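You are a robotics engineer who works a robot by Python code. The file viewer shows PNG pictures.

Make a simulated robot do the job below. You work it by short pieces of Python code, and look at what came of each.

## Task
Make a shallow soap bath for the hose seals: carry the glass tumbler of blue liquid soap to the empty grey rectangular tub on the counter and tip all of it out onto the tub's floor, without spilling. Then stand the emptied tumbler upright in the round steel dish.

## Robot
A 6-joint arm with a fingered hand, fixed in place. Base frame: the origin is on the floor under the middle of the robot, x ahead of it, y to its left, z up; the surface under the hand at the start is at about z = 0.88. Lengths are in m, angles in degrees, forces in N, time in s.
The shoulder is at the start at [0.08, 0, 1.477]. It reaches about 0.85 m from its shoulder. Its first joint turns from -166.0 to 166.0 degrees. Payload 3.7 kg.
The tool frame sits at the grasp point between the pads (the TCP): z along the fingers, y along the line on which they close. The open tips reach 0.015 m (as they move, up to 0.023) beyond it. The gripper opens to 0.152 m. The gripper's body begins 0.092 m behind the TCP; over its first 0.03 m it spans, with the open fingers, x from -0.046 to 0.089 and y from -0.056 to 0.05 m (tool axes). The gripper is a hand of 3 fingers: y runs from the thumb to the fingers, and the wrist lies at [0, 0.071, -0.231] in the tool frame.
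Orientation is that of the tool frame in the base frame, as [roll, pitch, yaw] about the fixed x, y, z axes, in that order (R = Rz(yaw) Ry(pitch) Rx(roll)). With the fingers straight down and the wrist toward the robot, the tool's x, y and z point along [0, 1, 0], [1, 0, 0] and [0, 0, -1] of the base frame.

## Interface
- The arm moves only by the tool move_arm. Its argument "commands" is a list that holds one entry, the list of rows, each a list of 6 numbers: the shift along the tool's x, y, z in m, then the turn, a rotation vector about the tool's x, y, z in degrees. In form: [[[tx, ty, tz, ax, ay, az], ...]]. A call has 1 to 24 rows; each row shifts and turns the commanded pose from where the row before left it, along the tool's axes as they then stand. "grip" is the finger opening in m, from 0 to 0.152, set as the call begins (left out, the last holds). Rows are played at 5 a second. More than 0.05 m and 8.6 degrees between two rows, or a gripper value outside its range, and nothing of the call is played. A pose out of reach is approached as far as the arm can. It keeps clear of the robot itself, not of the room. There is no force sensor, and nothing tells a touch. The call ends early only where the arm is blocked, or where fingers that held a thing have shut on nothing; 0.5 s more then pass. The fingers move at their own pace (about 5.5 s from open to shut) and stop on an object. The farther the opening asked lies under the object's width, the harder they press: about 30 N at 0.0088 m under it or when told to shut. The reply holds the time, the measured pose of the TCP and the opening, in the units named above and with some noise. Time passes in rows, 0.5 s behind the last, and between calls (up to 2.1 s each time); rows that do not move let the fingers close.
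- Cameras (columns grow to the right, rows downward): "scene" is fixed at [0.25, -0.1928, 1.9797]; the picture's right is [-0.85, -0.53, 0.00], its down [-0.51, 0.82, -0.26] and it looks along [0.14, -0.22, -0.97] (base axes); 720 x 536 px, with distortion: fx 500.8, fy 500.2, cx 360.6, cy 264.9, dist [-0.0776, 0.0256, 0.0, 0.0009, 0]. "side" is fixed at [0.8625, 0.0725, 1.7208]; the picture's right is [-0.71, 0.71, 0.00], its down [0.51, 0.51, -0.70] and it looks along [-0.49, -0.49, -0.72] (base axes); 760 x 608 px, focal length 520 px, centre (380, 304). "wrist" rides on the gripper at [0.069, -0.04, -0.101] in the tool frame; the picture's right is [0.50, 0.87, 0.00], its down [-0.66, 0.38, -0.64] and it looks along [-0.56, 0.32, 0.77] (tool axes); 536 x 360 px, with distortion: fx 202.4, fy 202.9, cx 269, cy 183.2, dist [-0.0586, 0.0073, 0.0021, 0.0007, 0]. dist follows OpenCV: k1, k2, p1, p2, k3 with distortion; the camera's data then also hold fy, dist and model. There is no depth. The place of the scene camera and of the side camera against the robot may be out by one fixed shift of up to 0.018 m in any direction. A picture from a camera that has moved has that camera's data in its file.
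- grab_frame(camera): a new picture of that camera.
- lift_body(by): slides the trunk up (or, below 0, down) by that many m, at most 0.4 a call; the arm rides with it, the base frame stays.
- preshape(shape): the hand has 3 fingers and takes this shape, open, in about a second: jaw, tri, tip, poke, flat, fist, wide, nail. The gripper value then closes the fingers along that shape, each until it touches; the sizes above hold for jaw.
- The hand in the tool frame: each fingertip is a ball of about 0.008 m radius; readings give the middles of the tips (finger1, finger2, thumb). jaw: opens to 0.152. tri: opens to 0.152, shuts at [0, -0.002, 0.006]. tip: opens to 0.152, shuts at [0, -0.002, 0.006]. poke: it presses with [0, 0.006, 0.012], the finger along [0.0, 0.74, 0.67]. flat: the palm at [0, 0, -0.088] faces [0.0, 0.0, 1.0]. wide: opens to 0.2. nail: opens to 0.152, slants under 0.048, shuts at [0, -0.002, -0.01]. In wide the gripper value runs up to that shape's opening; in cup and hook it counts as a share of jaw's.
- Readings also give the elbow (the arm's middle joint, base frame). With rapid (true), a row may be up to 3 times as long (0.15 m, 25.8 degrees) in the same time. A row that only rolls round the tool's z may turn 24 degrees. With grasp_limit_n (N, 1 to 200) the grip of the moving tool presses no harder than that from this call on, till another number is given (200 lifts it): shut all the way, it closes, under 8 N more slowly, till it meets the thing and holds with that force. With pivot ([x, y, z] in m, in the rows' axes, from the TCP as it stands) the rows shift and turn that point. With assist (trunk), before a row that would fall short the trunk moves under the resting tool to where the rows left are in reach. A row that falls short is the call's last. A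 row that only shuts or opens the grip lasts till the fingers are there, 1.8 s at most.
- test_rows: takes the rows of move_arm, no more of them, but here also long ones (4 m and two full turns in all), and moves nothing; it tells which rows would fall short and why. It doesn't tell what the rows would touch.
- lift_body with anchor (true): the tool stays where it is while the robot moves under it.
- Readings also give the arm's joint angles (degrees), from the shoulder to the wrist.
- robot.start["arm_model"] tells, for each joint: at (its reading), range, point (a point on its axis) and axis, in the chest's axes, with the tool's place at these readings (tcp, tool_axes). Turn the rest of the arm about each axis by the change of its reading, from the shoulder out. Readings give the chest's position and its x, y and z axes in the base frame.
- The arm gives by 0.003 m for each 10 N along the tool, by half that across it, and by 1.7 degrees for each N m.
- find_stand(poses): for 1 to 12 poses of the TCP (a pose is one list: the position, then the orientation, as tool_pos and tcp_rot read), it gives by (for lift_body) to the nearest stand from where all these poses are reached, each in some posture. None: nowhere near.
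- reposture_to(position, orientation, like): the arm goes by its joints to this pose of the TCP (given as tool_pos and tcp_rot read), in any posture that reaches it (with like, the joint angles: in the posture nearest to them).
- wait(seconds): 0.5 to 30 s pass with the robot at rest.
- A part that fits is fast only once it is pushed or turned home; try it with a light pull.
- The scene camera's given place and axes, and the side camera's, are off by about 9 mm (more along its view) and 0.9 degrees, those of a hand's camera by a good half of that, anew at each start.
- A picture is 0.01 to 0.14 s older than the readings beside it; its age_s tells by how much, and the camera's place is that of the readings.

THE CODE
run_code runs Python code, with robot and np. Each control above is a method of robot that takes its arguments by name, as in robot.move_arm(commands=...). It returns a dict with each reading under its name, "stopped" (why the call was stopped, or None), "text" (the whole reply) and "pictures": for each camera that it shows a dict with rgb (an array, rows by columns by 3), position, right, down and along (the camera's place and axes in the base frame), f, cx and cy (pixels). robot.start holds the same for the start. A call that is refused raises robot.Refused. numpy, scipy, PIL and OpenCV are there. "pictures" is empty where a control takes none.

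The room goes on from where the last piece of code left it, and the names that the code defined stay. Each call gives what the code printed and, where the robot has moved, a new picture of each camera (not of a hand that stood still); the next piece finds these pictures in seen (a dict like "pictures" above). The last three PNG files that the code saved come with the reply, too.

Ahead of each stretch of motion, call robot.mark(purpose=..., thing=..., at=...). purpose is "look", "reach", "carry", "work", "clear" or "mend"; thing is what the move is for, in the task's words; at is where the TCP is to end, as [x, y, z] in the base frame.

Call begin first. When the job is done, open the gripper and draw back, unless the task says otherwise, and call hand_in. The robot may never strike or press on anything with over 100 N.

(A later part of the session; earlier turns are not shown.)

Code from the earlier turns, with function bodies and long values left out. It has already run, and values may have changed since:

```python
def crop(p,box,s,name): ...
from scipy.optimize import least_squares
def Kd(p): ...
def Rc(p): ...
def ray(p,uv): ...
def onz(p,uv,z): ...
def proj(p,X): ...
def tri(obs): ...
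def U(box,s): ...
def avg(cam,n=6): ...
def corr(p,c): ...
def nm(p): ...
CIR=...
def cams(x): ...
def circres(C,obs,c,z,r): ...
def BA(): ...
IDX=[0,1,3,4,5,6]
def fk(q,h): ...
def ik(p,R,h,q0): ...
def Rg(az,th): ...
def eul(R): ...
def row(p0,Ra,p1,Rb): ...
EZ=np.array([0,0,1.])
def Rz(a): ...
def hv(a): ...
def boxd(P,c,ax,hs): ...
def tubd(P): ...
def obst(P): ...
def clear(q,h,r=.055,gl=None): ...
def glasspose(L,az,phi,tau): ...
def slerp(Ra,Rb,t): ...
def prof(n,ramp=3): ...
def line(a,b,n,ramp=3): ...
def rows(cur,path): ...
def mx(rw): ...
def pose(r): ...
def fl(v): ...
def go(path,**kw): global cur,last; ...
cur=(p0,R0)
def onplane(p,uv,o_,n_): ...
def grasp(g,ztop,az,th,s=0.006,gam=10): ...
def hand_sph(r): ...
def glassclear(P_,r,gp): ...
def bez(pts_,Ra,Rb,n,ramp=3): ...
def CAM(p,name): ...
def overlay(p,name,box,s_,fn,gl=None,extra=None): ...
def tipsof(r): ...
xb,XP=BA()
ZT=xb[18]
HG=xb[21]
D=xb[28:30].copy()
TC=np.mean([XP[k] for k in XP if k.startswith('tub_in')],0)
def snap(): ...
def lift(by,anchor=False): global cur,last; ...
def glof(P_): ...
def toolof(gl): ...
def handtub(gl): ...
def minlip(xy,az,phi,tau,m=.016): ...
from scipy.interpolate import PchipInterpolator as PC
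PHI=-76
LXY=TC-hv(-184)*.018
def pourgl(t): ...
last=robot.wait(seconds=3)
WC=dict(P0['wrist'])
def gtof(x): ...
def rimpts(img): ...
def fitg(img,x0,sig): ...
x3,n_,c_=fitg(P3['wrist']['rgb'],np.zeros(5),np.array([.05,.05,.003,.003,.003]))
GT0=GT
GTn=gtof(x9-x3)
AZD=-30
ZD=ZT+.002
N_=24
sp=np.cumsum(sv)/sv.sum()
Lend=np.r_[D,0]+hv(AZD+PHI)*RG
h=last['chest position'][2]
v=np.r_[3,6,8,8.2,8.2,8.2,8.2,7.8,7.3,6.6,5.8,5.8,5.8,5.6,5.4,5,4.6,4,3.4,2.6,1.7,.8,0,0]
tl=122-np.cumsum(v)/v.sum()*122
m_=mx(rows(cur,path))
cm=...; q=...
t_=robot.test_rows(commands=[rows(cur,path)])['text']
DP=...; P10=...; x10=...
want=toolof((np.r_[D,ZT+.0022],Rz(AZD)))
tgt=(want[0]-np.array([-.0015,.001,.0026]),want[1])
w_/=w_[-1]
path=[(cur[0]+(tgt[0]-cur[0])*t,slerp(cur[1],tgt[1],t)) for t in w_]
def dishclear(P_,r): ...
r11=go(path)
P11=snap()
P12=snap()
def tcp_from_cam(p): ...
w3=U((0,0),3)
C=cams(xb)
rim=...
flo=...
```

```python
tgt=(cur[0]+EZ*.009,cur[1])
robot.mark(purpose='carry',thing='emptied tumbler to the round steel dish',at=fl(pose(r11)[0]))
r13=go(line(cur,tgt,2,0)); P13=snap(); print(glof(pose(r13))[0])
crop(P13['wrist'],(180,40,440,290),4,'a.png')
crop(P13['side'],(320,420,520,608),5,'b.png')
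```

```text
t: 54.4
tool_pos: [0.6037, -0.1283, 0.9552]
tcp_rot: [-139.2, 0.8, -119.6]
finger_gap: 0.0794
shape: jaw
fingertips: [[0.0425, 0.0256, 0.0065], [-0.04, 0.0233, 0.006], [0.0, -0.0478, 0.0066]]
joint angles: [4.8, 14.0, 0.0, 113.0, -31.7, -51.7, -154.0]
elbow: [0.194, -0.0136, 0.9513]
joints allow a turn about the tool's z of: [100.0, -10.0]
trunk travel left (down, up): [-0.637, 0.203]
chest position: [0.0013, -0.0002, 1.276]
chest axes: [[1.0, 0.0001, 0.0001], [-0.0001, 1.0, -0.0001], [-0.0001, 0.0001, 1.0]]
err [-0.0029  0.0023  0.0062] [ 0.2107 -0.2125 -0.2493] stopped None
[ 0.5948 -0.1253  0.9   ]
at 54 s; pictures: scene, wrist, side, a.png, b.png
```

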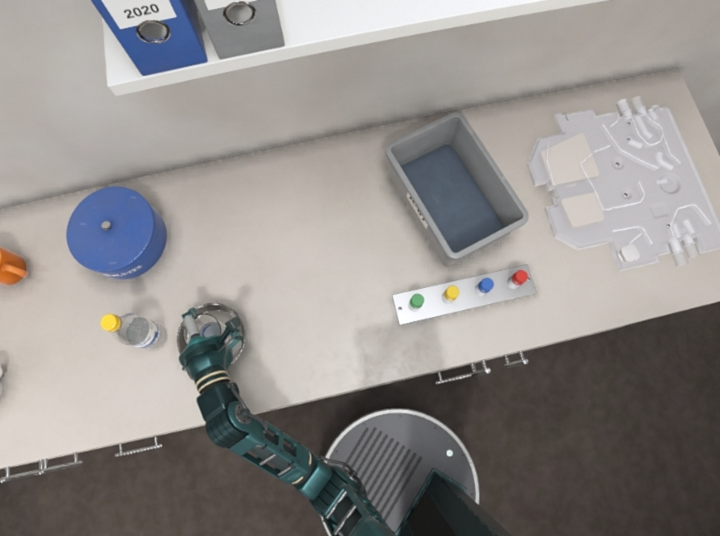

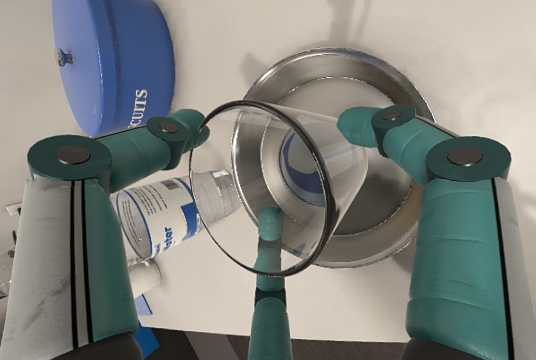

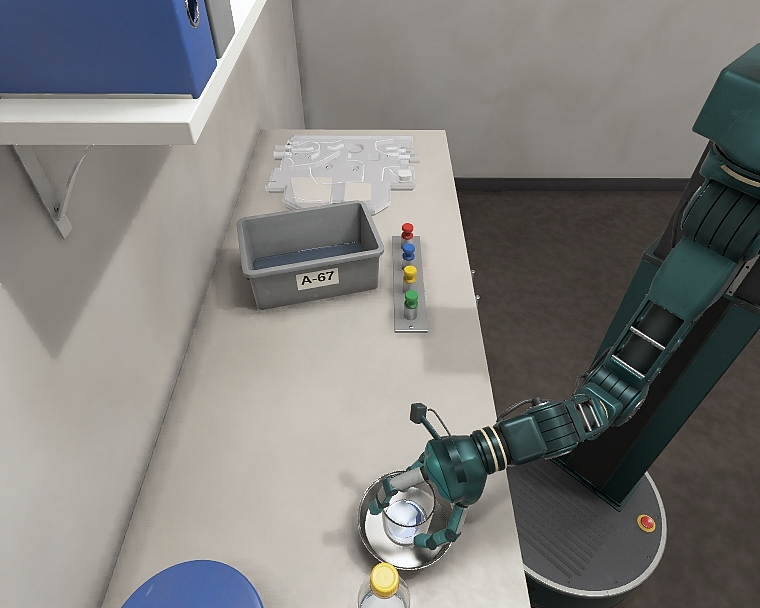

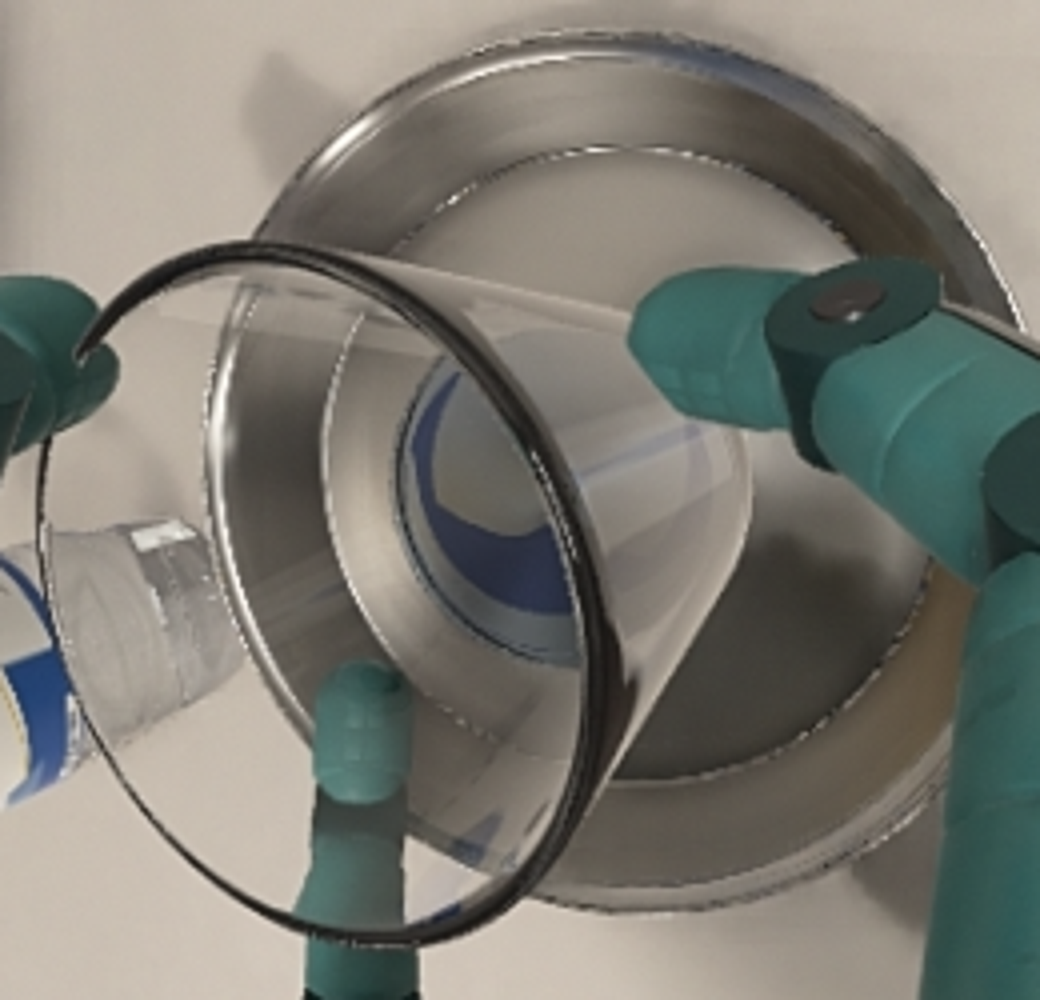

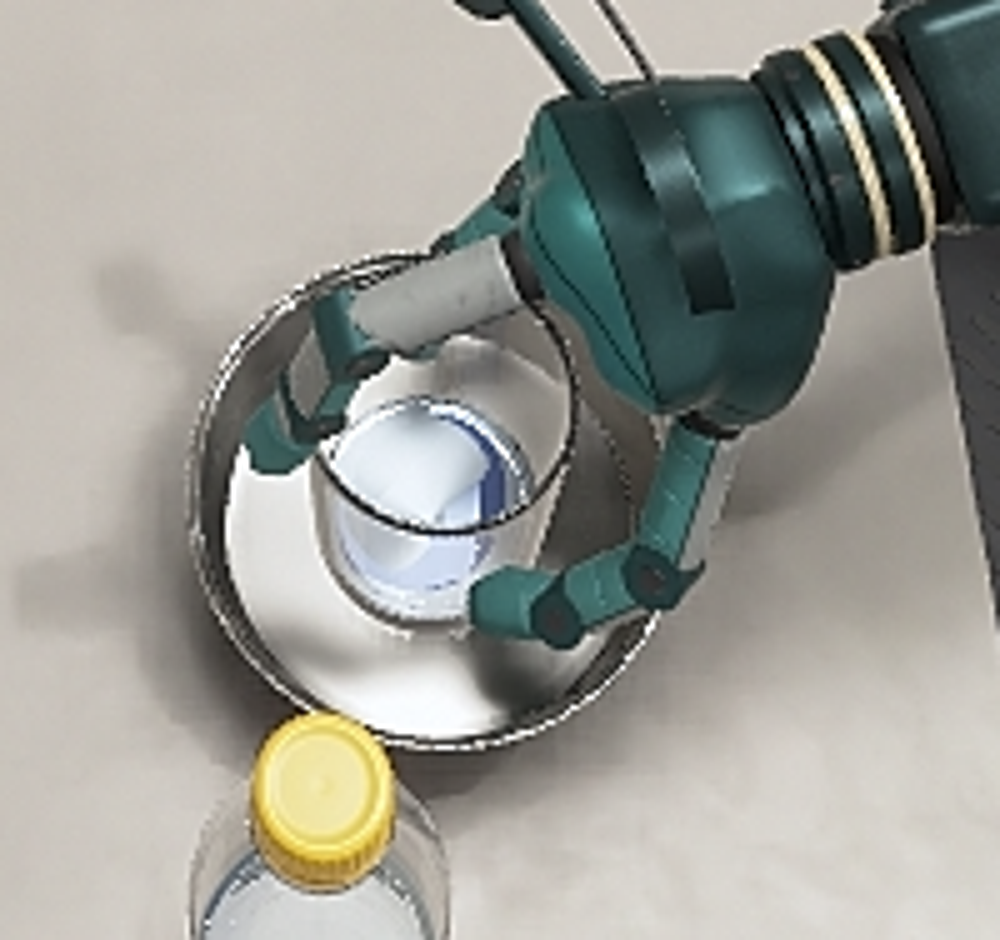

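```python
def dishclear(P_,r):
    N,Pn,rad=hand_sph(r); X=Pn@P_[1].T+P_[0]-np.r_[.5955,-.125,0]; rr=np.linalg.norm(X[:,:2],axis=1)
    d=np.min([np.hypot(rr-(.063+.007*t),X[:,2]-.895-.032*t) for t in np.linspace(0,1,8)]+[np.hypot(rr-.075,X[:,2]-.927)],0)-rad; return N[d.argmin()],round(float(d.min()),4)
pm,Rm=pose(r13); off=pm-cur[0]; gp=glof((pm,Rm))[0]; zt_=cur[1][:,2]
end=cur[0]-zt_*.07+EZ*.09
path=bez([cur[0],cur[0]-zt_*.05+EZ*.012,end],cur[1],cur[1],10,2)
q=np.array(last['joint angles']); ok=True
for P_ in [cur]+path:
    Pm=(P_[0]+off,P_[1]); q,e=ik(*Pm,h,q); a_,b_=dishclear(Pm,.064),glassclear(Pm,.064,gp); ok&=a_[1]>.003 and b_[1]>.004
    print(q[IDX].round(0),a_,b_,clear(q,h,.075)['bottle'])
t_=robot.test_rows(commands=[rows(cur,path)])['text']; print(t_,ok)
if ok and t_.startswith('every'):
    robot.mark(purpose='clear',thing='emptied tumbler in the round steel dish',at=fl(end+off))
    r14=go([cur],grip=.112)
    if r14['finger_gap']>.105: r15=go(path)
    P15=snap(); crop(P15['side'],(320,420,520,608),5,'b.png'); crop(P15['wrist'],(200,40,440,260),4,'a.png')
```

```text
[   5.   14.  113.  -32.  -52. -154.] ('f2', 0.0039) ('f1', 0.0061) ('f2', 0.045)
[   5.   14.  114.  -32.  -53. -155.] ('f2', 0.0052) ('f1', 0.0067) ('f2', 0.047)
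[   4.   14.  116.  -31.  -55. -156.] ('f2', 0.011) ('f1', 0.0083) ('f2', 0.052)
[   4.   15.  119.  -31.  -59. -157.] ('f1', 0.0228) ('f1', 0.0113) ('f2', 0.058)
[   3.   16.  122.  -30.  -62. -159.] ('f1', 0.0376) ('f1', 0.0145) ('f2', 0.064)
[   3.   17.  125.  -29.  -66. -161.] ('f1', 0.0544) ('f1', 0.0181) ('f2', 0.07)
[   2.   19.  128.  -29.  -70. -163.] ('f1', 0.0729) ('f1', 0.0282) ('f2', 0.075)
[   2.   21.  130.  -29.  -74. -166.] ('f1', 0.0928) ('f1', 0.0444) ('f2', 0.079)
[   2.   24.  132.  -28.  -79. -168.] ('f1', 0.1141) ('f1', 0.0637) ('f2', 0.083)
[   1.   27.  133.  -28.  -82. -170.] ('f1', 0.1291) ('f1', 0.0777) ('f2', 0.085)
[   1.   28.  134.  -28.  -83. -170.] ('f1', 0.1368) ('f1', 0.0851) ('f2', 0.086)
every row is in reach
fingertips at the last pose, as now bent (base frame): [[0.53, -0.137, 1.073], [0.573, -0.065, 1.076], [0.6, -0.127, 1.121]] True
t: 55.9
tool_pos: [0.6043, -0.1275, 0.9516]
tcp_rot: [-139.6, 0.8, -119.8]
finger_gap: 0.1085
shape: jaw
fingertips: [[0.0559, 0.0318, 0.0058], [-0.0552, 0.0325, 0.0063], [-0.0002, -0.0639, 0.0063]]
joint angles: [4.9, 14.0, 0.0, 112.6, -31.7, -51.7, -153.8]
elbow: [0.194, -0.0136, 0.9513]
joints allow a turn about the tool's z of: [100.0, -10.0]
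trunk travel left (down, up): [-0.637, 0.203]
chest position: [0.0015, -0.0003, 1.2761]
chest axes: [[1.0, 0.0, 0.0], [0.0, 1.0, 0.0], [0.0, 0.0, 1.0]]
err [-0.0023  0.0031  0.0026] [-0.1865 -0.0817 -0.098 ] stopped None
t: 58.3
tool_pos: [0.5633, -0.1082, 1.0947]
tcp_rot: [-139.6, 0.8, -119.7]
finger_gap: 0.1085
shape: jaw
fingertips: [[0.0559, 0.0318, 0.0058], [-0.0552, 0.0325, 0.0063], [-0.0002, -0.0639, 0.0063]]
joint angles: [1.5, 27.3, 0.0, 133.6, -27.9, -82.7, -170.2]
elbow: [0.2665, -0.0059, 0.9894]
joints allow a turn about the tool's z of: [80.0, 0.0]
trunk travel left (down, up): [-0.637, 0.203]
chest position: [0.0016, -0.0004, 1.2761]
chest axes: [[1.0, 0.0, -0.0001], [0.0, 1.0, 0.0], [0.0001, 0.0, 1.0]]
err [-0.0035  0.0003  0.0026] [-0.1879 -0.1467 -0.174 ] stopped None
at 58 s; pictures: scene, wrist, side, b.png, a.png
```

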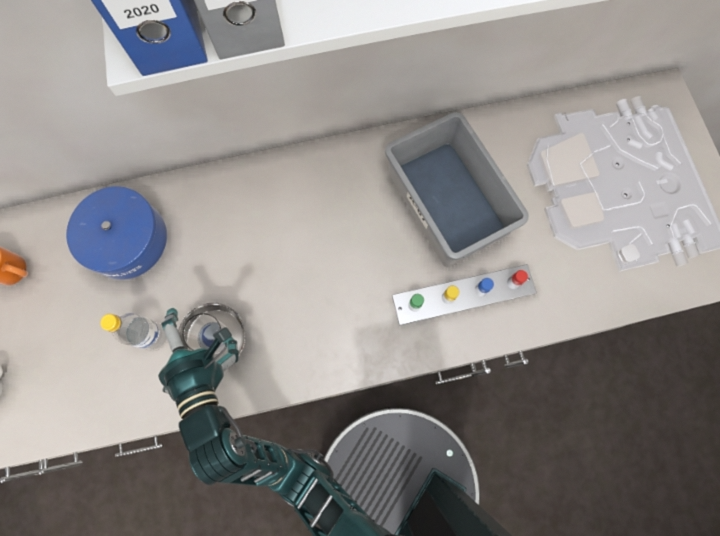

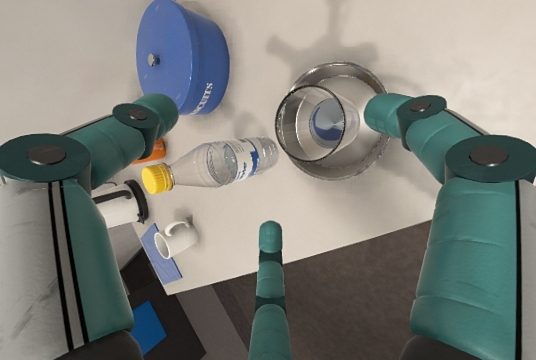

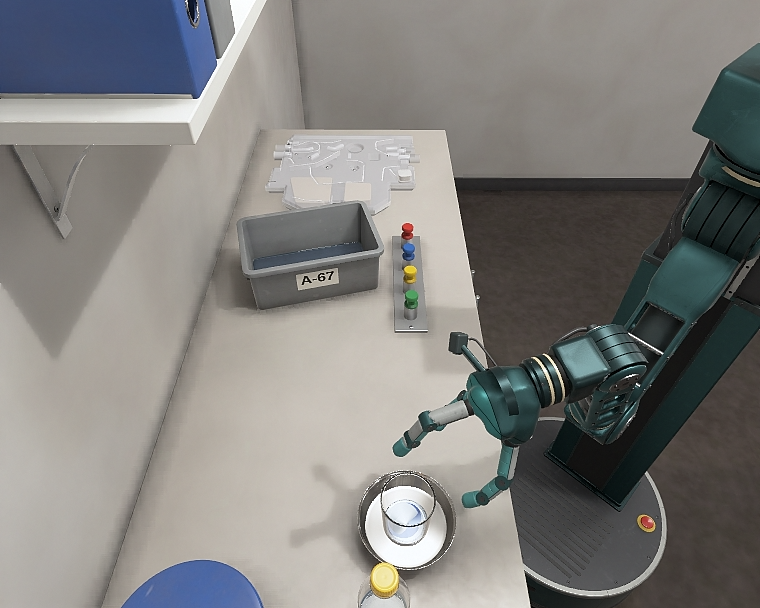

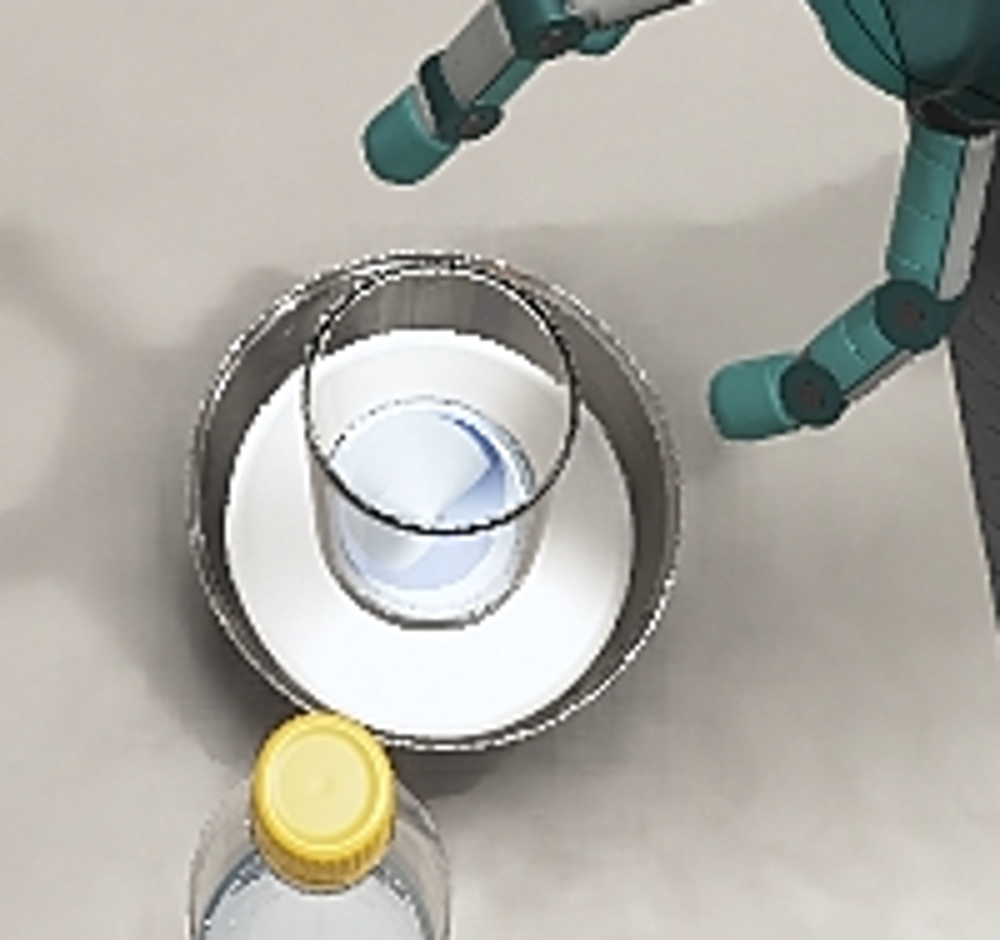

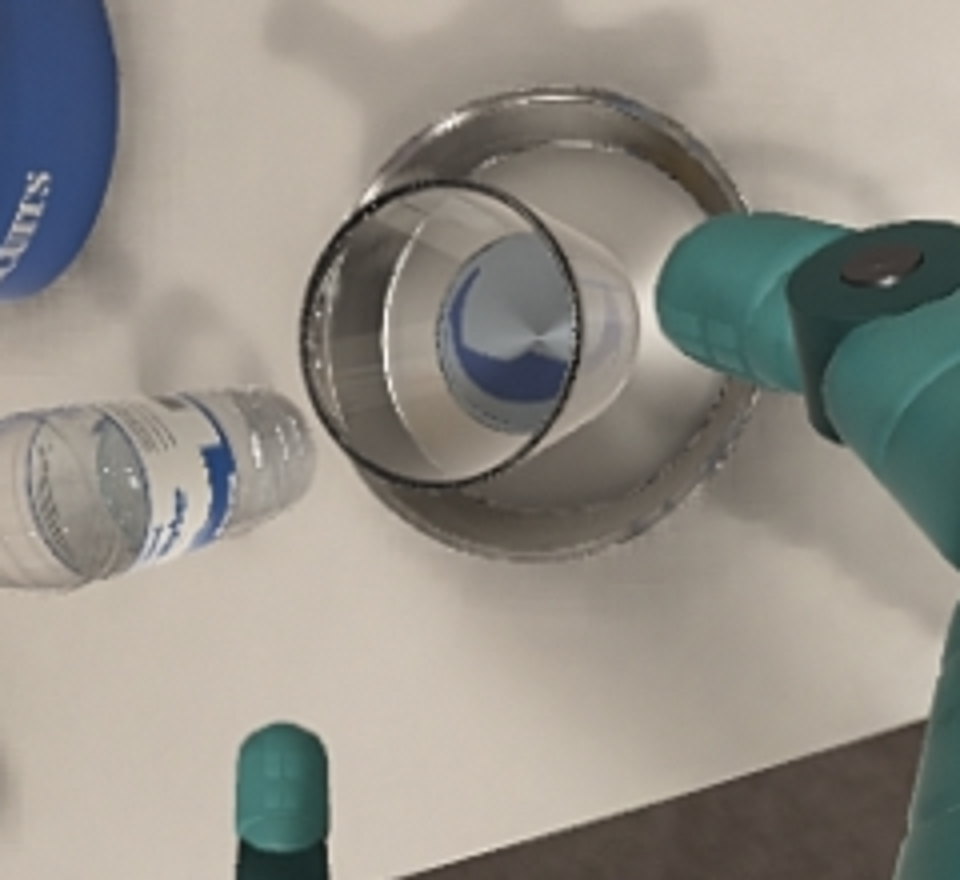

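```python
scf,_=avg('scene',4); sdf,_=avg('side',4)
crop(scf,(170,90,570,400),3,'a.png'); crop(sdf,(160,180,500,590),3,'b.png')
```

```text
at 58 s; pictures: a.png, b.png
```

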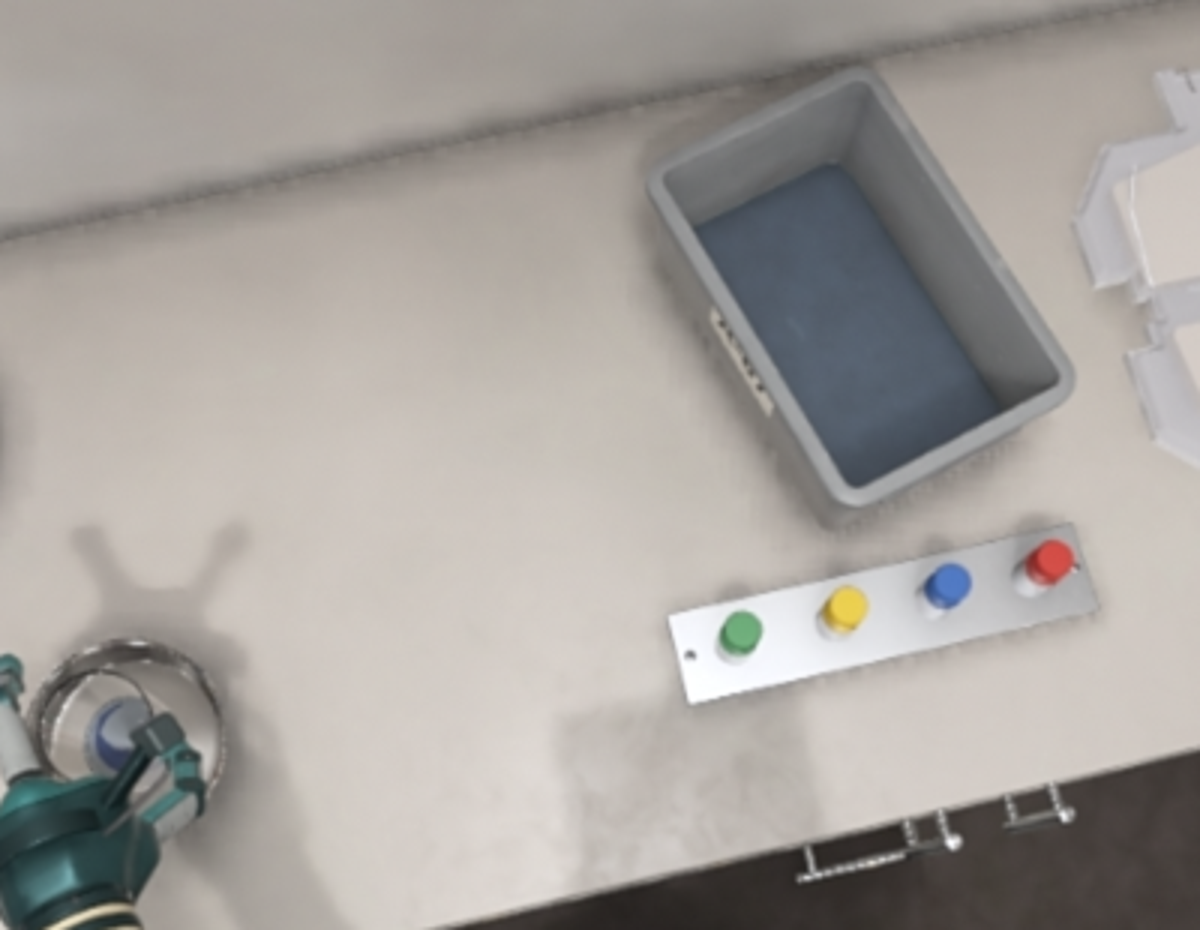

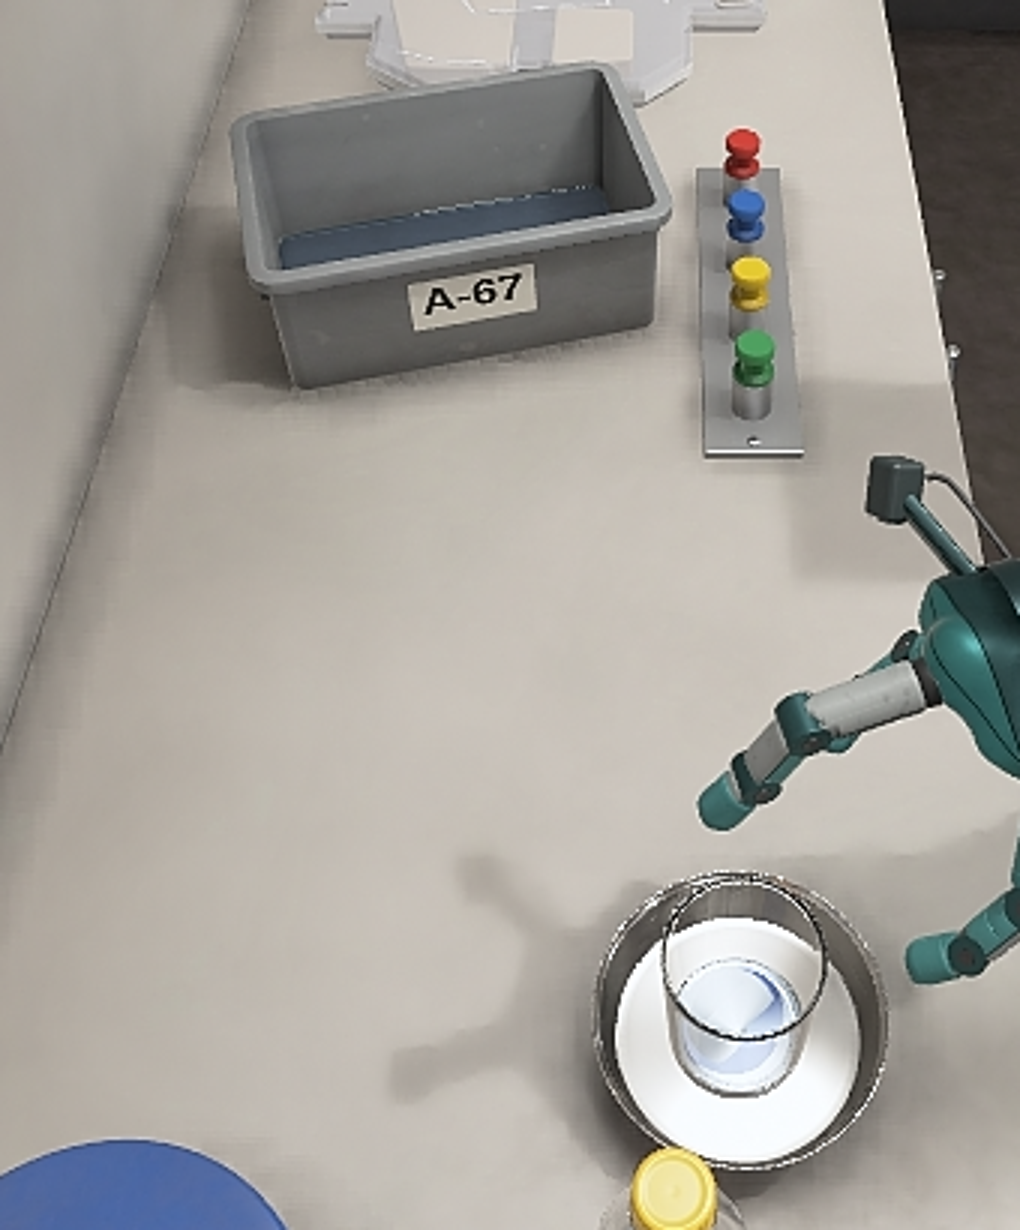

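Request:
hand_in()

```text
Handed in.
```

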